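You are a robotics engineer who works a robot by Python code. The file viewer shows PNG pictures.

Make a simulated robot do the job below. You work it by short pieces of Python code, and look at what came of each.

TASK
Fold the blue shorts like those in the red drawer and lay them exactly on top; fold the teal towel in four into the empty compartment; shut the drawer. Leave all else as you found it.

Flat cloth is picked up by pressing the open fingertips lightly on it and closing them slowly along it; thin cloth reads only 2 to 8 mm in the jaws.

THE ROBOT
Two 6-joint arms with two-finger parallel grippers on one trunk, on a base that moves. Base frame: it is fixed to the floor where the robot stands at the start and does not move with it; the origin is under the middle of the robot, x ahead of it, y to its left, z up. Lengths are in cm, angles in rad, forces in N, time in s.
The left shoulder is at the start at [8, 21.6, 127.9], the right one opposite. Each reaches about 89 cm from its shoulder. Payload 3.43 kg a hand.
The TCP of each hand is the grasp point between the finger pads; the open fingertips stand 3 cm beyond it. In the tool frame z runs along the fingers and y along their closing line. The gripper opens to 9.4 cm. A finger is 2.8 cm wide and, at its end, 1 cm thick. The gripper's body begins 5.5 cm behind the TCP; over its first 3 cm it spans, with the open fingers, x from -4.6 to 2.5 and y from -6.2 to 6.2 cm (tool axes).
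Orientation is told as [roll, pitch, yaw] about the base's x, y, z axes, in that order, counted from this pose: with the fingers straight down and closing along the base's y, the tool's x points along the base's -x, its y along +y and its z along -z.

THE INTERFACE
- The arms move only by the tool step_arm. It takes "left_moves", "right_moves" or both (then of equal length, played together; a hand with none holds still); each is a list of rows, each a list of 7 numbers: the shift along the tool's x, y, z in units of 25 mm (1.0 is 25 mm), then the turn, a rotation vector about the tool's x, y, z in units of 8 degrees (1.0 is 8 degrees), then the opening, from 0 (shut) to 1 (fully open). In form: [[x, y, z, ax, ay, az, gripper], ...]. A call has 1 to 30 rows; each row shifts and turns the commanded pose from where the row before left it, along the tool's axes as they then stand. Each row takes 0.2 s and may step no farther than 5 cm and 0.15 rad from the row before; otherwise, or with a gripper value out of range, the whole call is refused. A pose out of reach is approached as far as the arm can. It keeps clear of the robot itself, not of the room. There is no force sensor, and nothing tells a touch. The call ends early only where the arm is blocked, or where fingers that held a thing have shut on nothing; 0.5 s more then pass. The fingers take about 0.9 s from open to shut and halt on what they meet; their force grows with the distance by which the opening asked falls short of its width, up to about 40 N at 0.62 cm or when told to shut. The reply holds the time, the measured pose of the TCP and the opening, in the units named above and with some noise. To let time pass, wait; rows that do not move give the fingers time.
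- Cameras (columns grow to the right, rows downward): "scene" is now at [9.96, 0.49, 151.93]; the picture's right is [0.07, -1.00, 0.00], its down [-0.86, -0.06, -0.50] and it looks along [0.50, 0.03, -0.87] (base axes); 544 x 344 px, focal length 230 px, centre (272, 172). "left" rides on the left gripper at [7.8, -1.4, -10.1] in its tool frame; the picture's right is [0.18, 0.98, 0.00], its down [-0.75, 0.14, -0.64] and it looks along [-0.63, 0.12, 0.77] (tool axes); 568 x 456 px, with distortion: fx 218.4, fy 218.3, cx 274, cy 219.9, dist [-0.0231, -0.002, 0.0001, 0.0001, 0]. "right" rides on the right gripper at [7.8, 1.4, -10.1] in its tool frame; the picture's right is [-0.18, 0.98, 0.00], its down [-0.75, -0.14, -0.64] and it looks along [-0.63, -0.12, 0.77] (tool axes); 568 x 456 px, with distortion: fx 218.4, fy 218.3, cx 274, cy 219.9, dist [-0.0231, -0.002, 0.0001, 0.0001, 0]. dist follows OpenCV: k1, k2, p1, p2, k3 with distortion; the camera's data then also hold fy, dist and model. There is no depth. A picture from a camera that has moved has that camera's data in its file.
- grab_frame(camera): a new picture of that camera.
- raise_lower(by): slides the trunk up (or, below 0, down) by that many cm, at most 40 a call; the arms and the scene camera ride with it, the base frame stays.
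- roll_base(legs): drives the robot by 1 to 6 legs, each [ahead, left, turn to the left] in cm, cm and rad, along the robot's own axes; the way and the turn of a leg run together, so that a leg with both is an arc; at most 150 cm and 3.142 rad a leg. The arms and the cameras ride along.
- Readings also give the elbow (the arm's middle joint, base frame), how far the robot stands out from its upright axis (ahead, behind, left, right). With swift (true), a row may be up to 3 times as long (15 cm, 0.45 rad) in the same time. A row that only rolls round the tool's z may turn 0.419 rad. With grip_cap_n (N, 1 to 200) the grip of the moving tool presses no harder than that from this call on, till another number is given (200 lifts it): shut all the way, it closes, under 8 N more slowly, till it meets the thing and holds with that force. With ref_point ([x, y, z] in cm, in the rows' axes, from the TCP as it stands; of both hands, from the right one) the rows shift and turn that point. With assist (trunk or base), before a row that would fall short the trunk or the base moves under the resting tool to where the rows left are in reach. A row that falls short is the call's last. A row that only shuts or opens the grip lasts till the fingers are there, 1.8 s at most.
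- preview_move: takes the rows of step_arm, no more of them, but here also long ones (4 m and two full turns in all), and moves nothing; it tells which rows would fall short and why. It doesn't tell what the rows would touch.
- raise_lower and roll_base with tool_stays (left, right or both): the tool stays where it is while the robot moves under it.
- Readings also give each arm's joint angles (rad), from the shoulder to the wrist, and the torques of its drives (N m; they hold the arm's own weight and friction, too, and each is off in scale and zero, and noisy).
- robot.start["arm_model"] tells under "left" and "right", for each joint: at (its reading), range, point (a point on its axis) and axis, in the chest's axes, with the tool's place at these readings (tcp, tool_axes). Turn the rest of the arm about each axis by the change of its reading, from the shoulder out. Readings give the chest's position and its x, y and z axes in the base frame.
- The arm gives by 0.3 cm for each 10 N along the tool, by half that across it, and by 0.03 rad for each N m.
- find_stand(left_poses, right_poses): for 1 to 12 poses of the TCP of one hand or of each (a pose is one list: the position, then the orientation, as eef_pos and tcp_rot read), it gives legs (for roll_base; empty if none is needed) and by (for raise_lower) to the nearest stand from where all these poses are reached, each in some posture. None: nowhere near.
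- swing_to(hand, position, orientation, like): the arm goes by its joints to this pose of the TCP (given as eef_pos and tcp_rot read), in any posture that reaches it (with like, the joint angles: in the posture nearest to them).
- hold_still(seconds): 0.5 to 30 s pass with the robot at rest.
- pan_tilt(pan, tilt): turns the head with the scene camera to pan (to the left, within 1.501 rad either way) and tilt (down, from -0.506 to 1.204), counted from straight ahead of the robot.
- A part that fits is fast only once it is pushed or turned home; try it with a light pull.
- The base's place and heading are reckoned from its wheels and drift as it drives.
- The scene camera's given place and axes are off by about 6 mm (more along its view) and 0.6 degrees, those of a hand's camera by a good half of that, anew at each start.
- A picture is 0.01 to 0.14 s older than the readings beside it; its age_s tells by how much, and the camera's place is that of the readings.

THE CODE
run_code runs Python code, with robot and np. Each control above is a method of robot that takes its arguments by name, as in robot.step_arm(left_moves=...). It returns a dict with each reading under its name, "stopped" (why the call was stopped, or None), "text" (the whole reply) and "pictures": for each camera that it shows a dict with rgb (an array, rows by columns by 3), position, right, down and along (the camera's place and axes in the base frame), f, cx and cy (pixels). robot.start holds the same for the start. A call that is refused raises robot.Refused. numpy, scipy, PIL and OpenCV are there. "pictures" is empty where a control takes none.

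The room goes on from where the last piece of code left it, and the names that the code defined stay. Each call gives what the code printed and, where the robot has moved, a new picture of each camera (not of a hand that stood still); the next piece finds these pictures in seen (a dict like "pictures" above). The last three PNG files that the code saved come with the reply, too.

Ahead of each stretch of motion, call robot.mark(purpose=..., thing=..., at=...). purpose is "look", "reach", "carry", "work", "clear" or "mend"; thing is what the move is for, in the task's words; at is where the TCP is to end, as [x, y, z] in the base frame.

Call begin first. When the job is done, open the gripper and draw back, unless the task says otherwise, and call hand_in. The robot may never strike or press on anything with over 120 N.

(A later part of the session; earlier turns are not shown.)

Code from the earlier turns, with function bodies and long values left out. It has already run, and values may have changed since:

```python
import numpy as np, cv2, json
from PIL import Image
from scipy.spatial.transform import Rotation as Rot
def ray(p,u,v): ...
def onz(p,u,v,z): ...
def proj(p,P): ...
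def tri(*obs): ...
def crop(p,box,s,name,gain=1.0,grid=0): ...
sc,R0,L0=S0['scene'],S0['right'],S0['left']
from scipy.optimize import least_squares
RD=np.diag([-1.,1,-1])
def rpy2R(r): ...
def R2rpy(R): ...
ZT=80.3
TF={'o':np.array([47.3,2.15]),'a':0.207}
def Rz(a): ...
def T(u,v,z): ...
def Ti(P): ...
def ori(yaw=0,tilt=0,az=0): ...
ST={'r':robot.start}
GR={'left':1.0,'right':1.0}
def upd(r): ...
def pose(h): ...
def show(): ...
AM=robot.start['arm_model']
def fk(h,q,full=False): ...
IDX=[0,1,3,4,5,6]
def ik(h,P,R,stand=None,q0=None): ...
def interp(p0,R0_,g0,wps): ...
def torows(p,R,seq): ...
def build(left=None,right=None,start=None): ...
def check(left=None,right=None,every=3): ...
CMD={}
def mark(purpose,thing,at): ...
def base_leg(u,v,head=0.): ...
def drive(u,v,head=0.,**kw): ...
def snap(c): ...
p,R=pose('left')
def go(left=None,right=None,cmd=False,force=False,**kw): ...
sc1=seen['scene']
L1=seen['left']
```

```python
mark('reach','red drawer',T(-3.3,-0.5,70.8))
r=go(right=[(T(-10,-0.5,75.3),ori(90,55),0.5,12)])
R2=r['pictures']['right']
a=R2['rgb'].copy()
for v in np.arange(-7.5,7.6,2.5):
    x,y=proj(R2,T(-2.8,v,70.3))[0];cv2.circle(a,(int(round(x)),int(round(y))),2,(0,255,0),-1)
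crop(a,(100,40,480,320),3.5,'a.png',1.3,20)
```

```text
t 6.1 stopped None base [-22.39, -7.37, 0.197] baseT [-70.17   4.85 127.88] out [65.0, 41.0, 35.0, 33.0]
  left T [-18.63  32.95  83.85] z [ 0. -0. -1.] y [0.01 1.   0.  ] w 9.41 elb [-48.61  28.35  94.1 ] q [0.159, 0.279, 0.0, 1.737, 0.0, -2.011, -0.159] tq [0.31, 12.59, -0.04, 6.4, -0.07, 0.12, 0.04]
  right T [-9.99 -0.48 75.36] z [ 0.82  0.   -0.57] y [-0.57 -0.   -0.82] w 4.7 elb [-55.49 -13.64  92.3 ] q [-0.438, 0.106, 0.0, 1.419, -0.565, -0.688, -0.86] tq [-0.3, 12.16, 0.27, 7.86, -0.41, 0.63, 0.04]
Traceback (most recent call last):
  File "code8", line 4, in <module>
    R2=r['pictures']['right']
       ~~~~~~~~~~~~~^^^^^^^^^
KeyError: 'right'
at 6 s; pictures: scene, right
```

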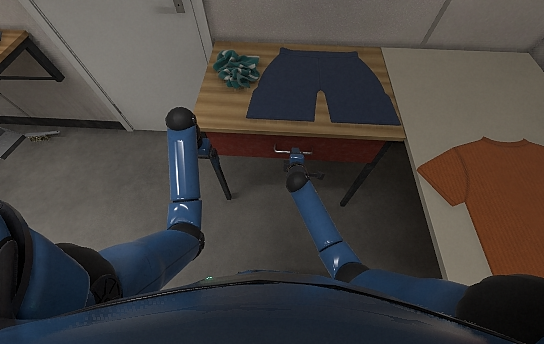

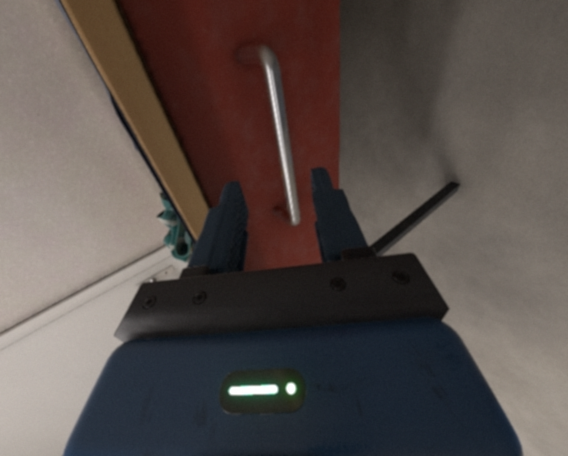

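```python
R2=seen['right']
a=R2['rgb'].copy()
for v in np.arange(-7.5,7.6,2.5):
    x,y=proj(R2,T(-2.8,v,70.3))[0];cv2.circle(a,(int(round(x)),int(round(y))),1,(0,255,0),-1)
crop(a,(160,20,400,280),4,'a.png',1.3,20)
print(Ti(tri((R2,295,221),(L1,76,214))[0]),Ti(tri((R2,295,221),(sc1,275,150))[0]),Ti(tri((R2,268,56),(sc1,311,152.5))[0]))
print(Ti(tri((R2,295,221),(R0,466,172))[0]),Ti(tri((R2,268,56),(R0,310,218))[0]))
```

```text
[-3.35  7.43 70.19] [-2.63  7.8  69.83] [-1.95 -7.85 69.  ]
[-1.95  8.72 69.04] [-1.8  -7.71 68.84]
at 6 s; pictures: a.png
```

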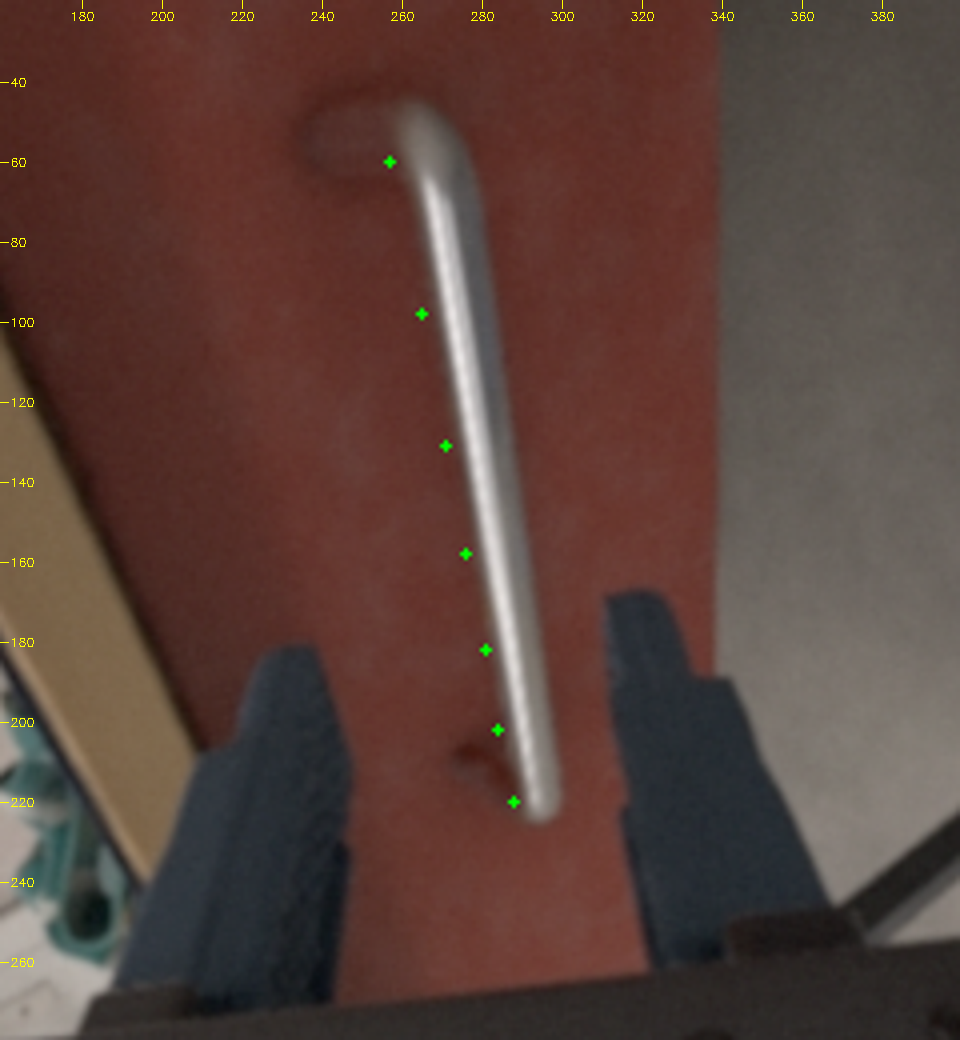

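```python
mark('reach','red drawer',T(-3.8,-0.5,70.4))
r=go(right=[(T(-6.3,-0.5,72.2),None,0.36,3),(T(-3.8,-0.5,70.4),None,0.32,3),(None,None,0,1)])
```

```text
off right [-0.28 -0.01 -0.01]
t 8.4 stopped None base [-22.41, -7.38, 0.197] baseT [-70.35   4.83 127.89] out [70.0, 41.0, 35.0, 33.0]
  left T [-18.74  32.93  83.93] z [ 0.01 -0.   -1.  ] y [0.01 1.   0.  ] w 9.41 elb [-48.71  28.37  94.1 ] q [0.159, 0.279, 0.0, 1.737, 0.0, -2.011, -0.159] tq [0.19, 12.23, -0.09, 6.47, -0.05, 0.14, 0.01]
  right T [-4.08 -0.51 70.39] z [ 0.82  0.   -0.57] y [-0.57 -0.   -0.82] w 1.18 elb [-48.13 -11.2   94.8 ] q [-0.38, 0.332, 0.0, 0.942, -0.747, -0.452, -0.66] tq [0.41, 16.89, 0.18, 7.52, -0.29, 0.58, 0.03]
at 8 s; pictures: scene, right
```

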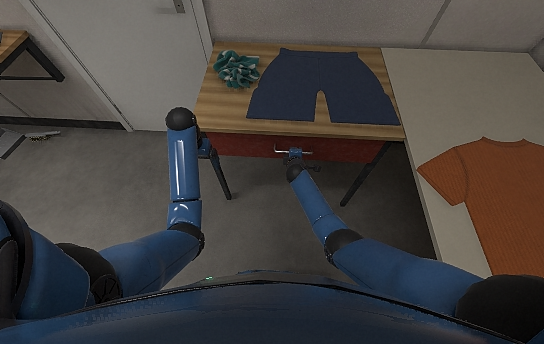

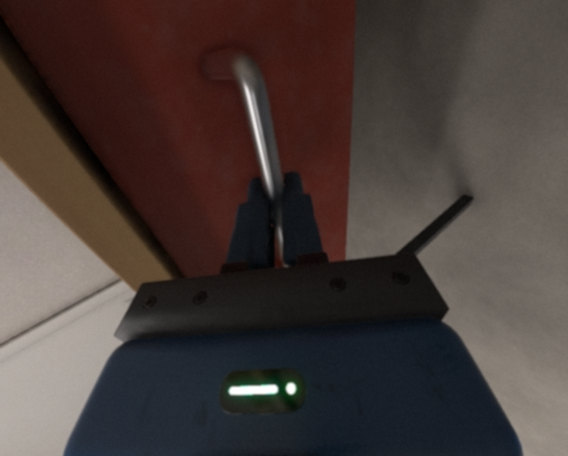

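```python
mark('work','red drawer',T(-29,-0.5,70.4))
r=go(right=[(T(-6,-0.5,70.4),None,0,3),(T(-27,-0.5,70.4),None,0,12),(T(-29,-0.5,70.4),None,0,2)])
```

```text
off right [1.1  0.08 0.02]
t 12.2 stopped None base [-22.38, -7.37, 0.197] baseT [-69.95   4.78 127.89] out [56.0, 41.0, 35.0, 33.0]
  left T [-18.48  32.9   83.77] z [ 0. -0. -1.] y [0.01 1.   0.  ] w 9.41 elb [-48.61  28.35  94.1 ] q [0.159, 0.279, 0.0, 1.737, 0.0, -2.011, -0.159] tq [0.46, 12.23, -0.23, 6.95, -0.02, 0.11, -0.01]
  right T [-27.9   -0.42  70.42] z [ 0.83 -0.01 -0.56] y [-0.56 -0.   -0.83] w 1.18 elb [-66.99 -21.23  92.  ] q [-0.768, -0.278, 0.0, 1.646, -0.929, -0.801, -0.33] tq [-4.53, -2.92, 0.2, 4.85, 1.47, 0.56, 0.05]
at 12 s; pictures: scene, right
```

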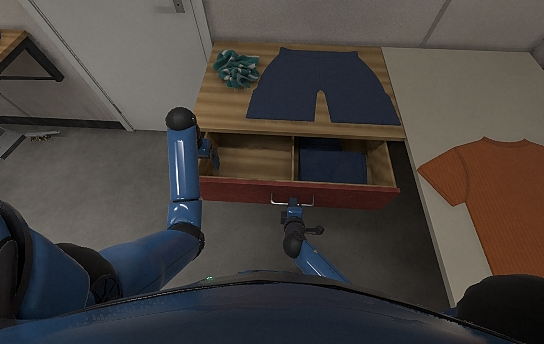

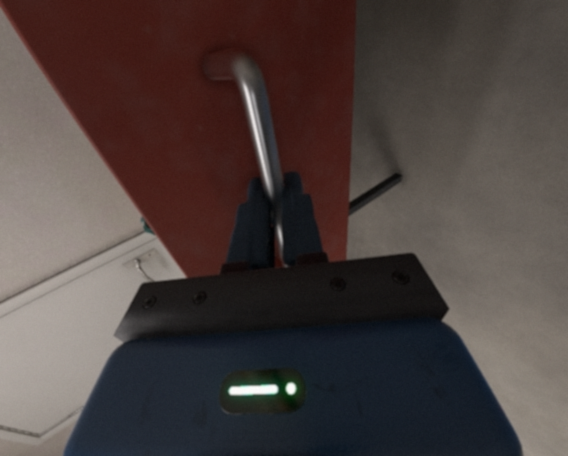

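```python
def avg(c,n=6):
    ps=[snap(c) for i in range(n)];p=dict(ps[-1]);p['rgb']=np.mean([q['rgb'] for q in ps],0).round().astype(np.uint8);return p
sc2=avg('scene')
crop(sc2,(190,110,420,220),6.5,'a.png',1.7,10)
crop(sc2,(285,125,395,195),13,'b.png',2.0,10)
```

```text
at 12 s; pictures: a.png, b.png
```

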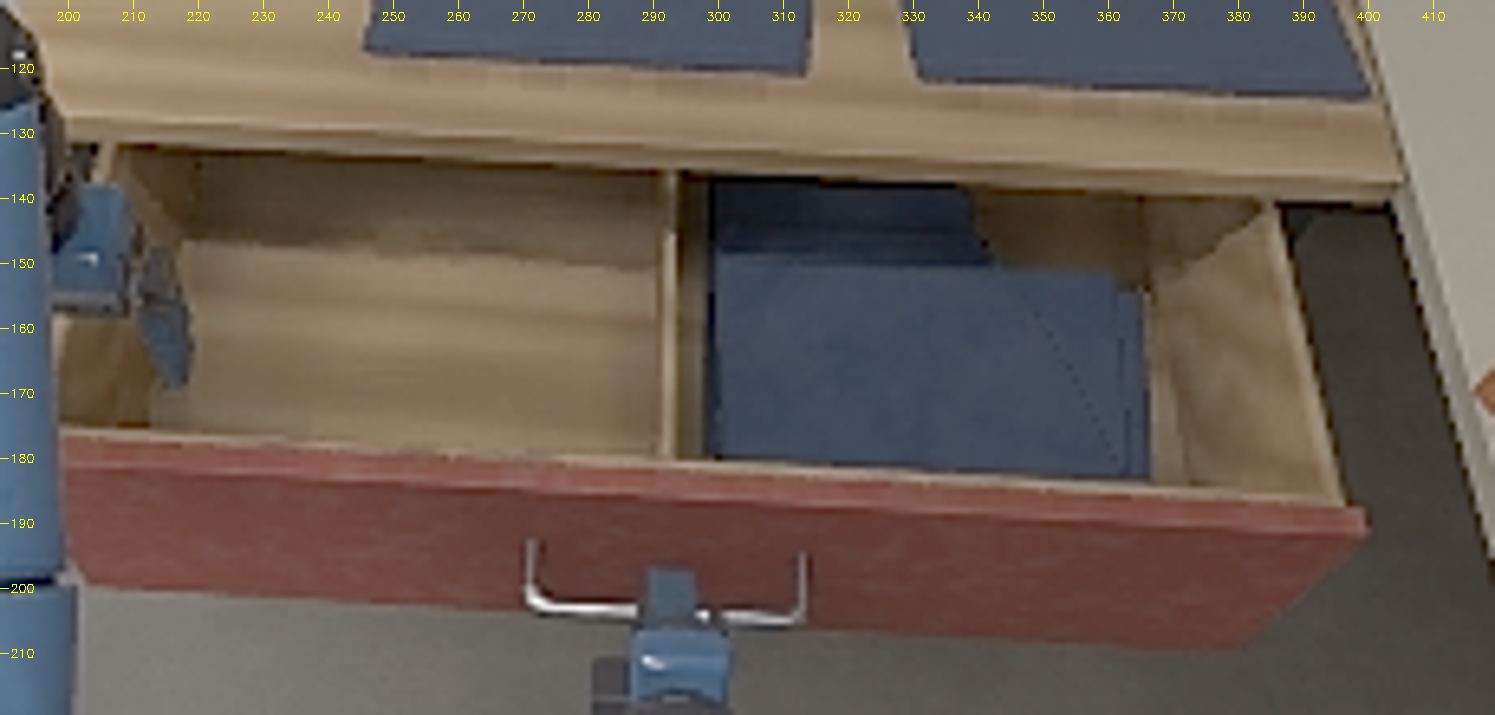

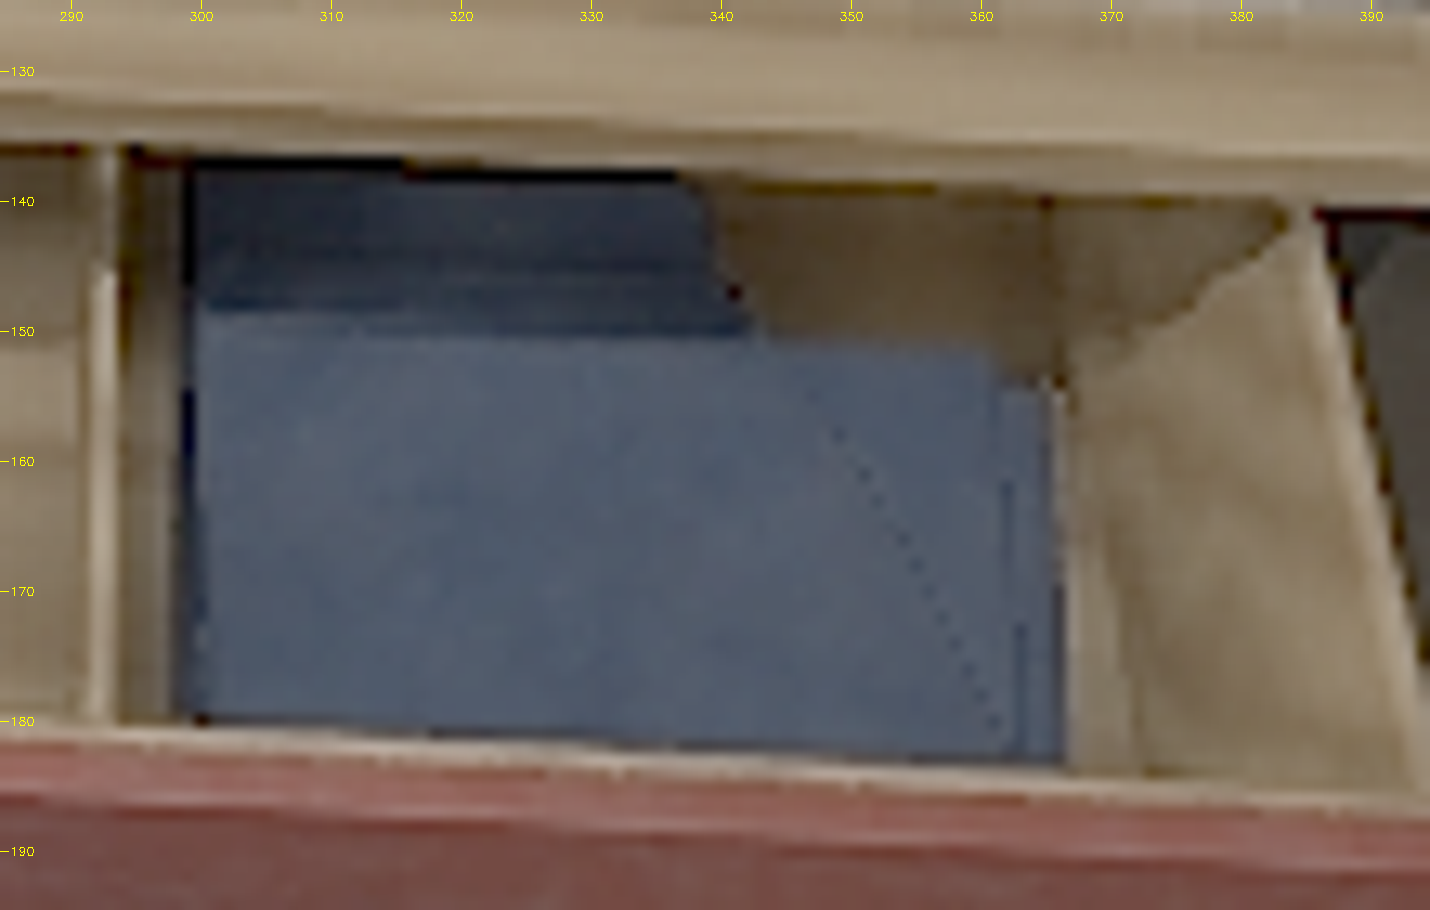

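```python
mark('work','red drawer',T(-30.5,-0.5,70.4))
r=go(right=[(T(-30.2,-0.5,70.4),None,0,2)],cmd=True)
```

```text
off right [1.02 0.07 0.02]
t 13.0 stopped None base [-22.38, -7.37, 0.197] baseT [-69.93   4.77 127.89] out [56.0, 41.0, 35.0, 34.0]
  left T [-18.47  32.9   83.77] z [ 0. -0. -1.] y [0.01 1.   0.  ] w 9.41 elb [-48.61  28.35  94.1 ] q [0.159, 0.279, 0.0, 1.737, 0.0, -2.011, -0.159] tq [0.23, 12.35, -0.54, 6.81, 0.01, 0.14, 0.05]
  right T [-29.18  -0.43  70.42] z [ 0.83 -0.01 -0.56] y [-0.56 -0.   -0.83] w 1.18 elb [-67.35 -21.98  92.2 ] q [-0.808, -0.302, 0.0, 1.665, -0.946, -0.829, -0.295] tq [-5.51, -2.56, 0.17, 4.4, 1.5, 0.6, 0.15]
at 13 s; pictures: scene, right
```

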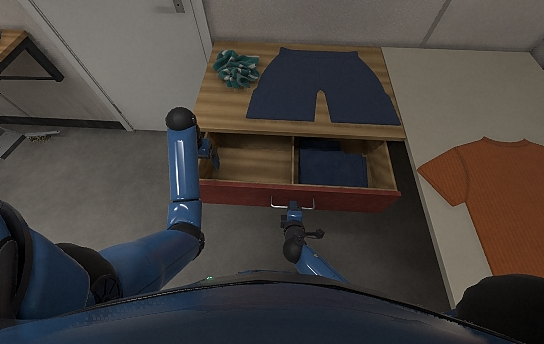

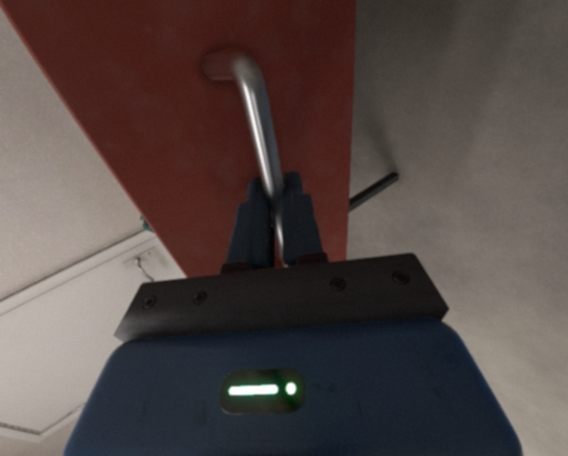

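```python
def hpose(ub,tilt):
    R=ori(90,tilt);return T(ub,-0.5,69.72)-1.2*R[:,2],R
mark('work','red drawer',hpose(-37.6,40)[0])
for ub,tl in((-32,50),(-34.8,45),(-37.6,40)):
    P,R=hpose(ub,tl)
    r=go(right=[(P,R,0,2)],cmd=True)
    lag=(Ti(pose('right')[0])-Ti(P))[0]
    if lag>1.5: break
```

```text
off right [0.92 0.09 0.04]
t 13.8 stopped None base [-22.39, -7.37, 0.197] baseT [-69.95   4.77 127.88] out [56.0, 41.0, 35.0, 36.0]
  left T [-18.49  32.9   83.77] z [ 0. -0. -1.] y [0.01 1.   0.  ] w 9.41 elb [-48.61  28.35  94.1 ] q [0.159, 0.279, 0.0, 1.737, 0.0, -2.011, -0.159] tq [0.39, 12.73, 0.0, 6.72, -0.09, 0.06, 0.01]
  right T [-32.    -0.41  70.53] z [ 0.77 -0.01 -0.64] y [-0.64 -0.   -0.77] w 1.18 elb [-68.05 -23.36  92.5 ] q [-0.864, -0.344, 0.0, 1.749, -0.826, -0.932, -0.363] tq [-4.76, -1.79, 0.15, 5.78, 1.79, 0.47, 0.11]
  off right [1.   0.1  0.06]
t 14.7 stopped None base [-22.39, -7.37, 0.197] baseT [-69.94   4.78 127.88] out [56.0, 41.0, 35.0, 37.0]
  left T [-18.49  32.9   83.77] z [ 0. -0. -1.] y [0.01 1.   0.  ] w 9.41 elb [-48.61  28.35  94.1 ] q [0.159, 0.279, 0.0, 1.737, 0.0, -2.011, -0.159] tq [0.49, 12.18, -0.6, 6.92, -0.03, 0.14, 0.01]
  right T [-34.65  -0.4   70.63] z [ 0.71 -0.01 -0.7 ] y [-0.7  -0.   -0.71] w 1.18 elb [-68.42 -24.61  92.8 ] q [-0.918, -0.377, 0.0, 1.819, -0.73, -1.031, -0.403] tq [-5.37, -2.67, 0.36, 5.13, 2.42, 0.33, 0.16]
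  off right [0.96 0.11 0.08]
t 15.5 stopped None base [-22.39, -7.37, 0.197] baseT [-69.96   4.75 127.88] out [56.0, 41.0, 35.0, 38.0]
  left T [-18.49  32.89  83.78] z [ 0.  0. -1.] y [0.01 1.   0.  ] w 9.41 elb [-48.61  28.35  94.1 ] q [0.159, 0.279, 0.0, 1.737, 0.0, -2.011, -0.159] tq [0.5, 12.84, -0.41, 7.03, -0.03, 0.1, 0.0]
  right T [-37.41  -0.39  70.72] z [ 0.65 -0.01 -0.76] y [-0.76 -0.   -0.65] w 1.18 elb [-68.57 -25.81  93.2 ] q [-0.976, -0.408, 0.0, 1.881, -0.646, -1.126, -0.419] tq [-3.83, -2.22, 0.04, 5.45, 2.8, 0.2, 0.21]
at 15 s; pictures: scene, right
```

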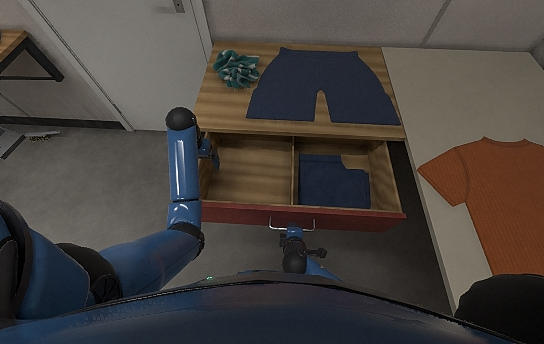

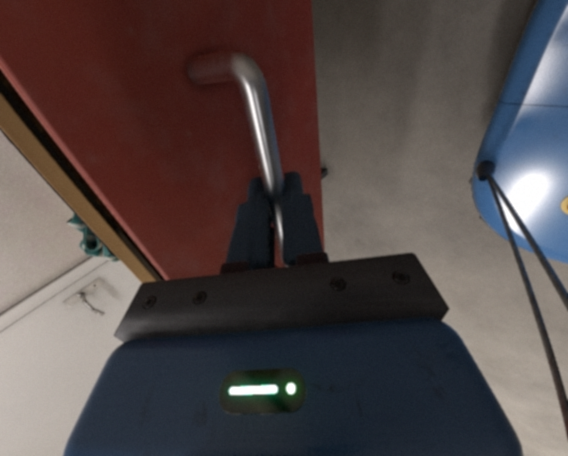

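```python
sc3=avg('scene',8)
crop(sc3,(190,120,420,240),6.5,'a.png',1.7,10)
crop(sc3,(285,135,405,225),11,'b.png',2.0,10)
```

```text
at 15 s; pictures: a.png, b.png
```

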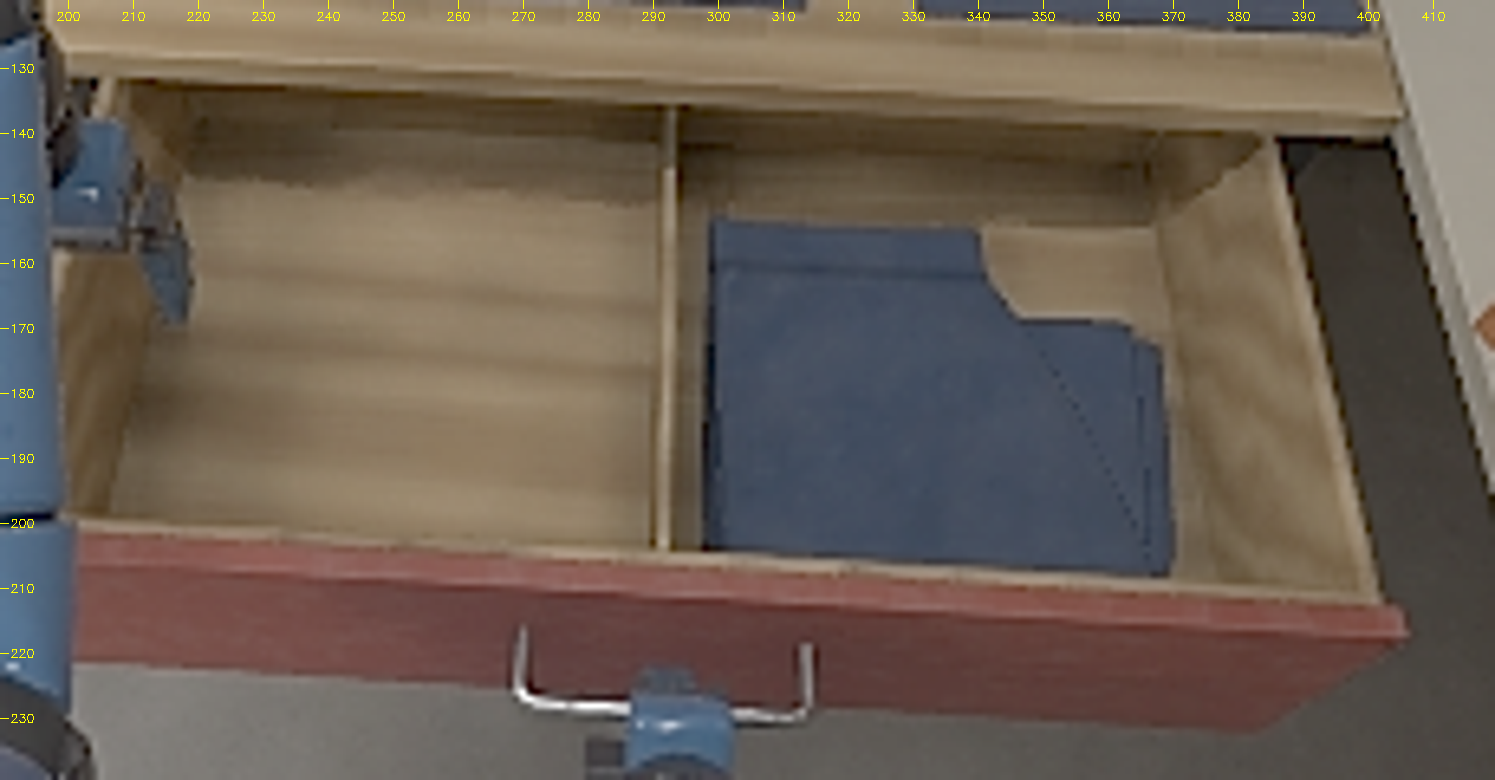

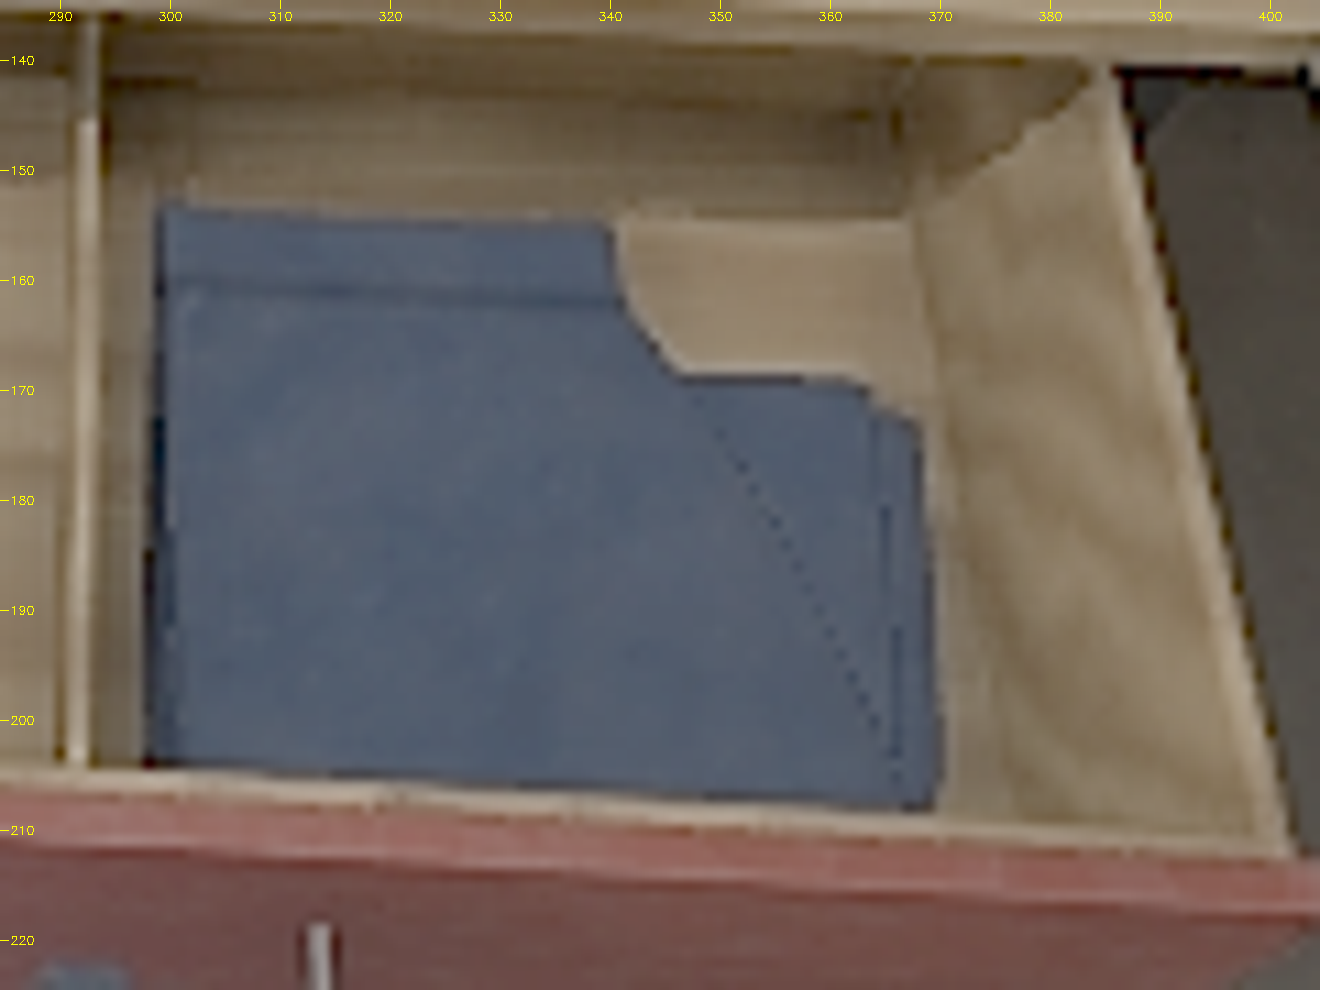

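```python
# drawer face plane u
def onu(p,x,y,u):
    o,d=ray(p,x,y);o=Ti(o);d=d@Rz(TF['a']);return o+d*(u-o[0])/d[0]
def onv(p,x,y,v):
    o,d=ray(p,x,y);o=Ti(o);d=d@Rz(TF['a']);return o+d*(v-o[1])/d[1]
uf=-33.0
print('front top',onu(sc3,406,217,uf),onu(sc3,300,211,uf),'bottom',onu(sc3,383,232,uf))
print('side top at front',onu(sc3,401,212,uf+2),'divider',onu(sc3,291.5,204,uf+3))
for z in(74,75,76): print(z,'right wall top',Ti(onz(sc3,401,212,z)),Ti(onz(sc3,385.5,141,z)),'left wall',Ti(onz(sc3,206,133,z)),'div',Ti(onz(sc3,291.5,204,z)),Ti(onz(sc3,292.5,137,z)))
for z in(62,63,64,65,66):
    print(z,'floor corners',Ti(onz(sc3,366,145,z)),Ti(onz(sc3,376,208,z)),Ti(onz(sc3,219,139,z)),Ti(onz(sc3,206,198,z)))
    print('   sample',[Ti(onz(sc3,*q,z))[:2] for q in[(299,153),(340,155),(346,168.5),(363,169.5),(368,173),(370,207),(298,204)]])
```

```text
front top [-33.   -36.56  80.09] [-33.    -2.34  79.85] bottom [-33.   -36.62  62.15]
side top at front [-31.   -35.85  79.14] divider [-30.     0.39  78.09]
74 right wall top [-28.95 -38.74  74.  ] [  2.61 -39.    74.  ] left wall [ 2.18 37.73 74.  ] div [-28.34   0.12  74.  ] [ 2.31  0.32 74.  ]
75 right wall top [-29.35 -38.18  75.  ] [  1.8  -38.43  75.  ] left wall [ 1.38 37.31 75.  ] div [-28.74   0.19  75.  ] [ 1.51  0.38 75.  ]
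76 right wall top [-29.75 -37.62  76.  ] [  1.   -37.86  76.  ] left wall [ 0.59 36.89 76.  ] div [-29.15   0.25  76.  ] [ 0.71  0.45 76.  ]
62 floor corners [  9.22 -35.95  62.  ] [-23.06 -35.56  62.  ] [ 8.43 35.6  62.  ] [-23.    35.54  62.  ]
   sample [array([ 2.53, -3.67]), array([  2.59, -22.93]), array([ -4.68, -25.03]), array([ -4.74, -32.67]), array([ -6.44, -34.67]), array([-22.77, -33.15]), array([-23.29,  -3.36])]
63 floor corners [  8.45 -35.5   63.  ] [-23.47 -35.11  63.  ] [ 7.67 35.26 63.  ] [-23.41  35.21  63.  ]
   sample [array([ 1.84, -3.57]), array([  1.89, -22.62]), array([ -5.3 , -24.69]), array([ -5.35, -32.25]), array([ -7.04, -34.23]), array([-23.18, -32.73]), array([-23.7 ,  -3.26])]
64 floor corners [  7.68 -35.04  64.  ] [-23.88 -34.66  64.  ] [ 6.91 34.92 64.  ] [-23.82  34.87  64.  ]
   sample [array([ 1.14, -3.47]), array([  1.19, -22.31]), array([ -5.91, -24.36]), array([ -5.97, -31.83]), array([ -7.63, -33.78]), array([-23.6, -32.3]), array([-24.11,  -3.17])]
65 floor corners [  6.91 -34.58  65.  ] [-24.29 -34.21  65.  ] [ 6.15 34.58 65.  ] [-24.24  34.53  65.  ]
   sample [array([ 0.44, -3.37]), array([  0.5 , -21.99]), array([ -6.53, -24.02]), array([ -6.58, -31.41]), array([ -8.23, -33.34]), array([-24.01, -31.88]), array([-24.52,  -3.08])]
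66 floor corners [  6.14 -34.13  66.  ] [-24.7  -33.75  66.  ] [ 5.39 34.24 66.  ] [-24.65  34.19  66.  ]
   sample [array([-0.25, -3.27]), array([ -0.2 , -21.68]), array([ -7.14, -23.69]), array([ -7.2 , -30.99]), array([ -8.82, -32.9 ]), array([-24.42, -31.45]), array([-24.93,  -2.98])]
at 15 s; pictures: none, as the robot has not moved
```

```python
wl=[(T(-15.5,24,83.8),ori(-15,3),1,3),(T(-15,-4,83.8),ori(-90,0),1,10)]
check(left=wl+[(T(-16,-14,83.5),ori(-90,0),1,4)])
```

```text
left rows 17 max step 3.13 max turn 0.131
   2 [-15.5  24.   83.8] err 0.00 q [-0.04  0.32  1.68 -0.   -1.94 -0.21] elb [-47.01  25.53  94.63] wr [-16.57  24.   104.27]
   5 [-15.35  15.6   83.8 ] err 0.00 q [-0.22  0.36  1.61 -0.   -1.93 -0.43] elb [-46.    22.63  95.28] wr [-16.11  15.75 104.29]
   8 [-15.2   7.2  83.8] err 0.00 q [-0.38  0.44  1.48  0.   -1.9  -0.66] elb [-44.37  19.12  96.73] wr [-15.62   7.37 104.29]
   11 [-15.05  -1.2   83.8 ] err 0.00 q [-0.52  0.57  1.28  0.   -1.84 -0.91] elb [-42.38  14.83  99.29] wr [-15.14  -1.14 104.3 ]
   14 [-15.5   -9.    83.65] err 0.00 q [-0.64  0.71  1.03 -0.   -1.73 -0.92] elb [-40.91  10.33 102.67] wr [-15.49  -9.   104.15]
   16 [-16.  -14.   83.5] err 0.00 q [-0.71  0.82  0.8  -0.   -1.63 -0.85] elb [-39.97   7.05 105.96] wr [-15.99 -14.   104.  ]
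every row is in reach
at 15 s; pictures: scene
```

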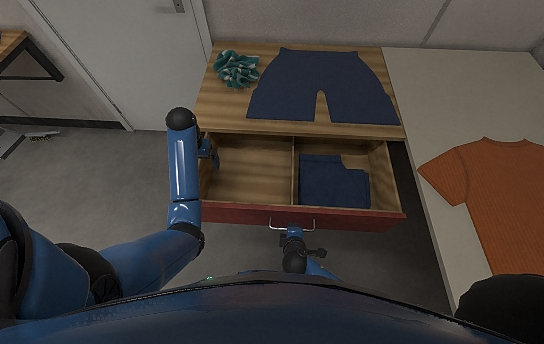

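```python
mark('look','shorts in the red drawer',T(-15,-5,84))
r=go(left=[(T(-15.5,24,84.2),ori(-15,3),1,3),(T(-15,-5,84.2),ori(-90,0),1,10)])
L3=avg('left',6)
crop(L3,(0,0,568,300),2.6,'a.png',1.6,20)
```

```text
t 18.6 stopped None base [-22.38, -7.37, 0.197] baseT [-69.95   4.81 127.88] out [61.0, 41.0, 33.0, 38.0]
  left T [-15.05  -4.99  84.24] z [ 0.  0. -1.] y [1. 0. 0.] w 9.41 elb [-41.68  12.69 101.  ] q [-0.583, 0.637, 0.0, 1.173, -0.002, -1.805, -0.977] tq [0.61, 17.76, -0.1, 7.31, 0.03, 0.21, 0.06]
  right T [-37.42  -0.39  70.73] z [ 0.65 -0.01 -0.76] y [-0.76 -0.   -0.65] w 1.18 elb [-68.59 -25.91  93.2 ] q [-0.972, -0.41, 0.0, 1.883, -0.641, -1.122, -0.424] tq [-4.06, -1.87, -0.04, 5.46, 2.61, 0.22, 0.28]
at 19 s; pictures: scene, left, a.png
```

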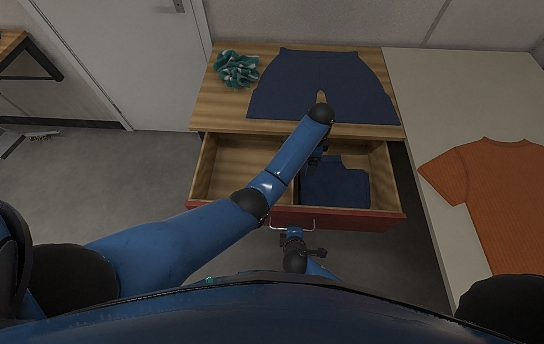

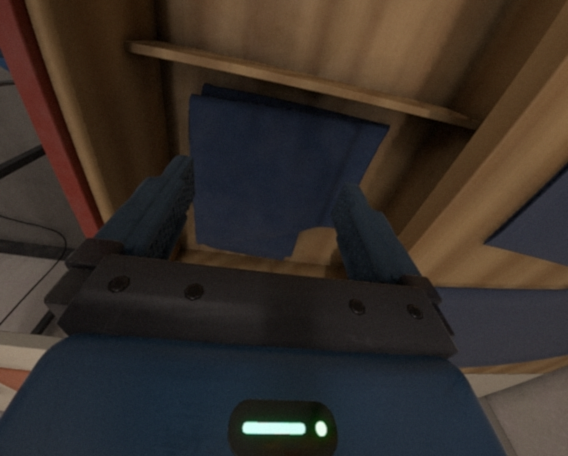

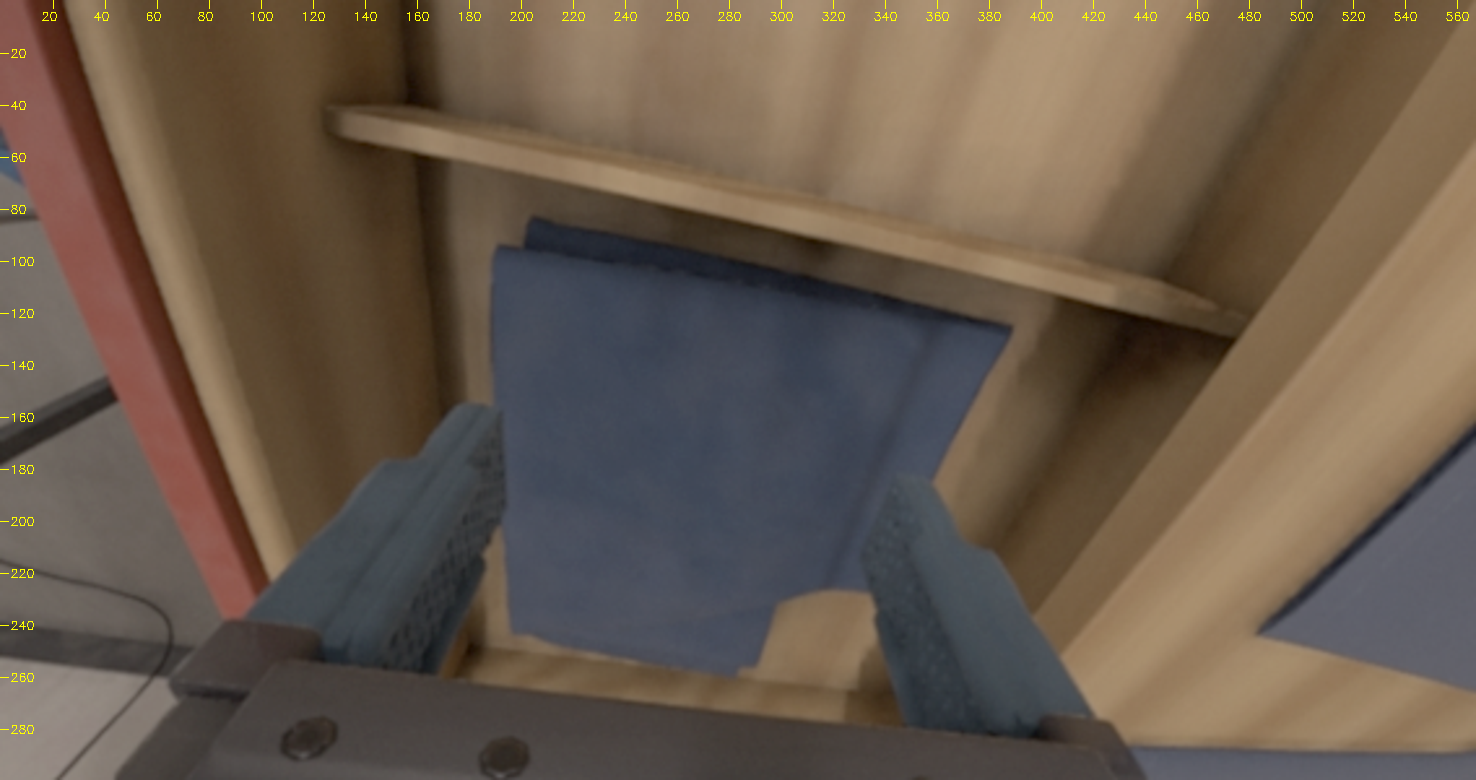

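```python
def avgf(c,n=16):
    ps=[snap(c) for i in range(n)];p=dict(ps[-1]);p['f32']=np.mean([q['rgb'] for q in ps],0);p['rgb']=p['f32'].round().astype(np.uint8);return p
def cropc(p,box,s,name,lo,hi,grid=10,gray=False):
    a=p.get('f32',p['rgb']).astype(np.float32)[box[1]:box[3],box[0]:box[2]]
    if gray: a=np.repeat(a.mean(2,keepdims=True),3,2)
    a=cv2.resize(a,None,fx=s,fy=s,interpolation=cv2.INTER_CUBIC)
    a=np.clip((a-lo)/(hi-lo)*255,0,255).astype(np.uint8).copy()
    for u in range((box[0]//grid+1)*grid,box[2],grid):
        X=int((u+.5-box[0])*s);cv2.line(a,(X,0),(X,8),(255,255,0),1);cv2.putText(a,str(u),(X-12,20),0,.4,(255,255,0),1)
    for v in range((box[1]//grid+1)*grid,box[3],grid):
        Y=int((v+.5-box[1])*s);cv2.line(a,(0,Y),(8,Y),(255,255,0),1);cv2.putText(a,str(v),(10,Y+4),0,.4,(255,255,0),1)
    Image.fromarray(a).save(name)
L3=avgf('left',12)
cropc(L3,(170,70,410,275),5.5,'a.png',10,90)
cropc(L3,(170,70,410,275),5.5,'b.png',35,65,gray=True)
print(ST['r']['t'])
print('waist left',tri((L3,388.5,125.5),(sc3,299,152.7)),Ti(tri((L3,388.5,125.5),(sc3,299,152.7))[0]))
print('notch',Ti(tri((L3,298,232),(sc3,346,168.5))[0]))
print('div front',Ti(tri((L3,127,46),(sc3,291.5,204))[0]))
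```

```text
18.6
waist left (array([46.81, -0.89, 67.03]), [0.38, 0.38]) [-1.1  -2.87 67.03]
notch [ -6.64 -23.97  64.71]
div front [-27.82   0.18  72.69]
at 19 s; pictures: a.png, b.png
```

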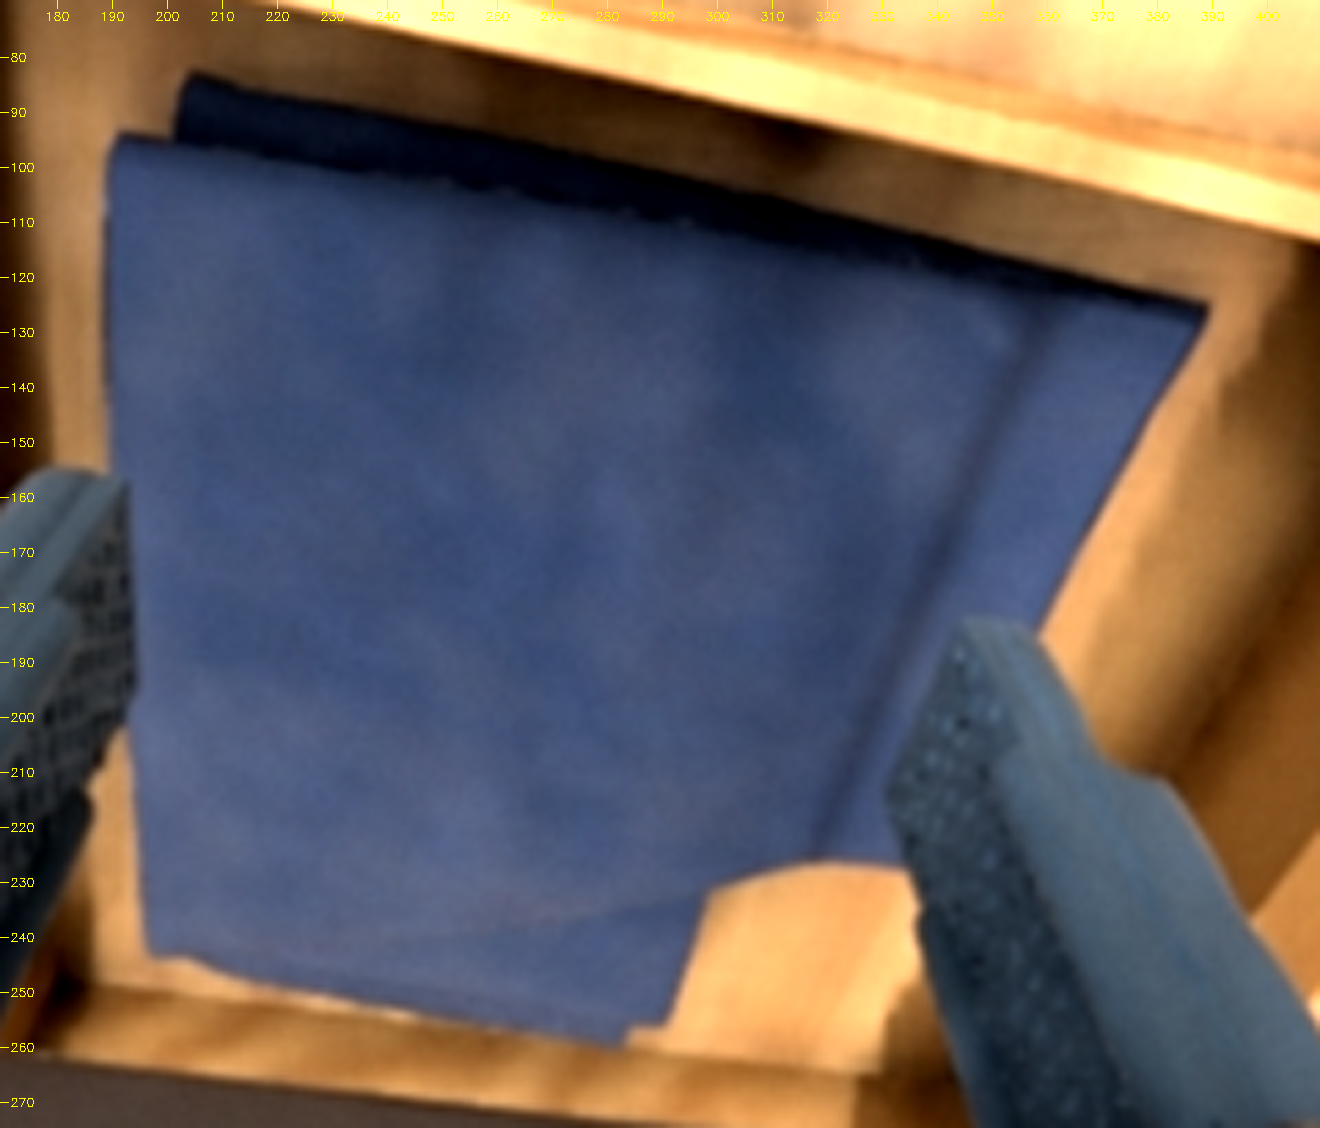

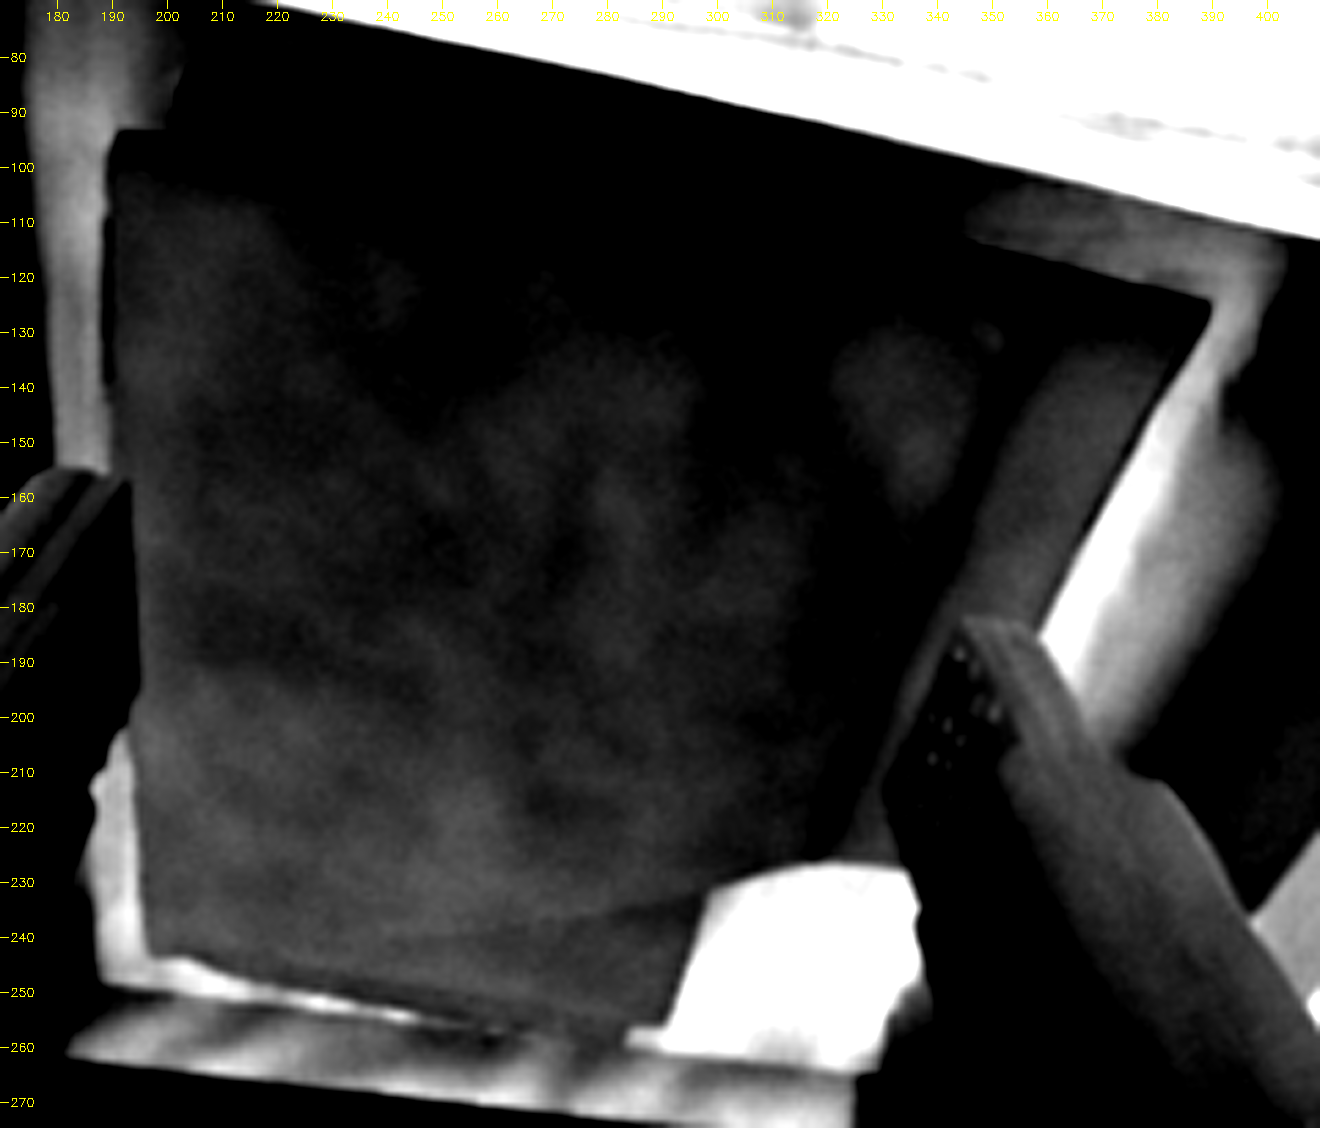

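```python
def ortho(p,z,ur,vr,s=20,name=None,lo=None,hi=None,gain=1.5,step=5,marks=()):
    us=np.arange(ur[1],ur[0],-1/s);vs=np.arange(vr[1],vr[0],-1/s)
    U,V=np.meshgrid(us,vs,indexing='ij')
    P=np.stack([U,V,np.full_like(U,z)],-1).reshape(-1,3)@Rz(TF['a']).T+np.r_[TF['o'],0]
    q=proj(p,P).reshape(*U.shape,2).astype(np.float32)
    rel=P-p['position'];zz=rel@p['along'];bad=(zz<0.4*np.linalg.norm(rel,axis=1)).reshape(U.shape);q[bad]=-10
    a=cv2.remap(p.get('f32',p['rgb']).astype(np.float32),q[...,0],q[...,1],cv2.INTER_CUBIC)
    raw=a.copy()
    a=np.clip((a-lo)/(hi-lo),0,1)*255 if lo is not None else 255*np.clip(a/255,0,1)**(1/gain)
    a=a.astype(np.uint8).copy()
    for u in range(int(np.ceil(ur[0]/step))*step,int(ur[1])+1,step):
        Y=int((ur[1]-u)*s);cv2.putText(a,str(u),(2,Y+4),0,.45,(255,255,0),1)
        for v in range(int(np.ceil(vr[0]/step))*step,int(vr[1])+1,step):
            X=int((vr[1]-v)*s);cv2.drawMarker(a,(X,Y),(255,255,0),0,5,1)
    for v in range(int(np.ceil(vr[0]/step))*step,int(vr[1])+1,step):
        cv2.putText(a,str(v),(int((vr[1]-v)*s)-10,14),0,.45,(255,255,0),1)
    for m in marks: cv2.circle(a,(int((vr[1]-m[1])*s),int((ur[1]-m[0])*s)),4,(255,0,0),1)
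    if name: Image.fromarray(a).save(name)
    return a
a=ortho(L3,65,(-33,9),(-39,4),18,lo=10,hi=110);b=ortho(sc3,65,(-33,9),(-39,4),18,lo=10,hi=110)
Image.fromarray(np.hstack([a,b])).save('a.png')
print('cam',Ti(L3['position']))
for z in (63,64,65,66,67):
    print(z,[Ti(onz(L3,*q,z))[:2] for q in [(190,94),(204,83),(300,103),(389,125),(196,243),(282,259),(291,255),(298,232)]])
print('floor corner front right',Ti(onz(L3,187,248,63)),'floor front at divider',Ti(onz(L3,160,70,63)))
```

```text
cam [-16.56   2.72  94.3 ]
63 [array([-25.94,  -4.54]), array([-24.18,  -2.99]), array([-11.94,  -2.99]), array([ 0.89, -3.27]), array([-26.15, -32.16]), array([ -7.69, -33.83]), array([ -6.05, -32.16]), array([ -6.32, -25.26])]
64 [array([-25.64,  -4.31]), array([-23.94,  -2.8 ]), array([-12.09,  -2.8 ]), array([ 0.33, -3.08]), array([-25.85, -31.05]), array([ -7.97, -32.66]), array([ -6.39, -31.05]), array([ -6.65, -24.37])]
65 [array([-25.34,  -4.08]), array([-23.69,  -2.62]), array([-12.24,  -2.62]), array([-0.23, -2.89]), array([-25.54, -29.93]), array([ -8.26, -31.49]), array([ -6.73, -29.93]), array([ -6.98, -23.48])]
66 [array([-25.04,  -3.84]), array([-23.45,  -2.44]), array([-12.39,  -2.44]), array([-0.78, -2.7 ]), array([-25.23, -28.82]), array([ -8.54, -30.32]), array([ -7.06, -28.82]), array([ -7.3 , -22.58])]
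67 [array([-24.74,  -3.61]), array([-23.21,  -2.26]), array([-12.53,  -2.26]), array([-1.34, -2.5 ]), array([-24.93, -27.7 ]), array([ -8.82, -29.15]), array([ -7.4, -27.7]), array([ -7.63, -21.69])]
floor corner front right [-28.08 -34.07  63.  ] floor front at divider [-29.4   -2.53  63.  ]
at 19 s; pictures: a.png
```

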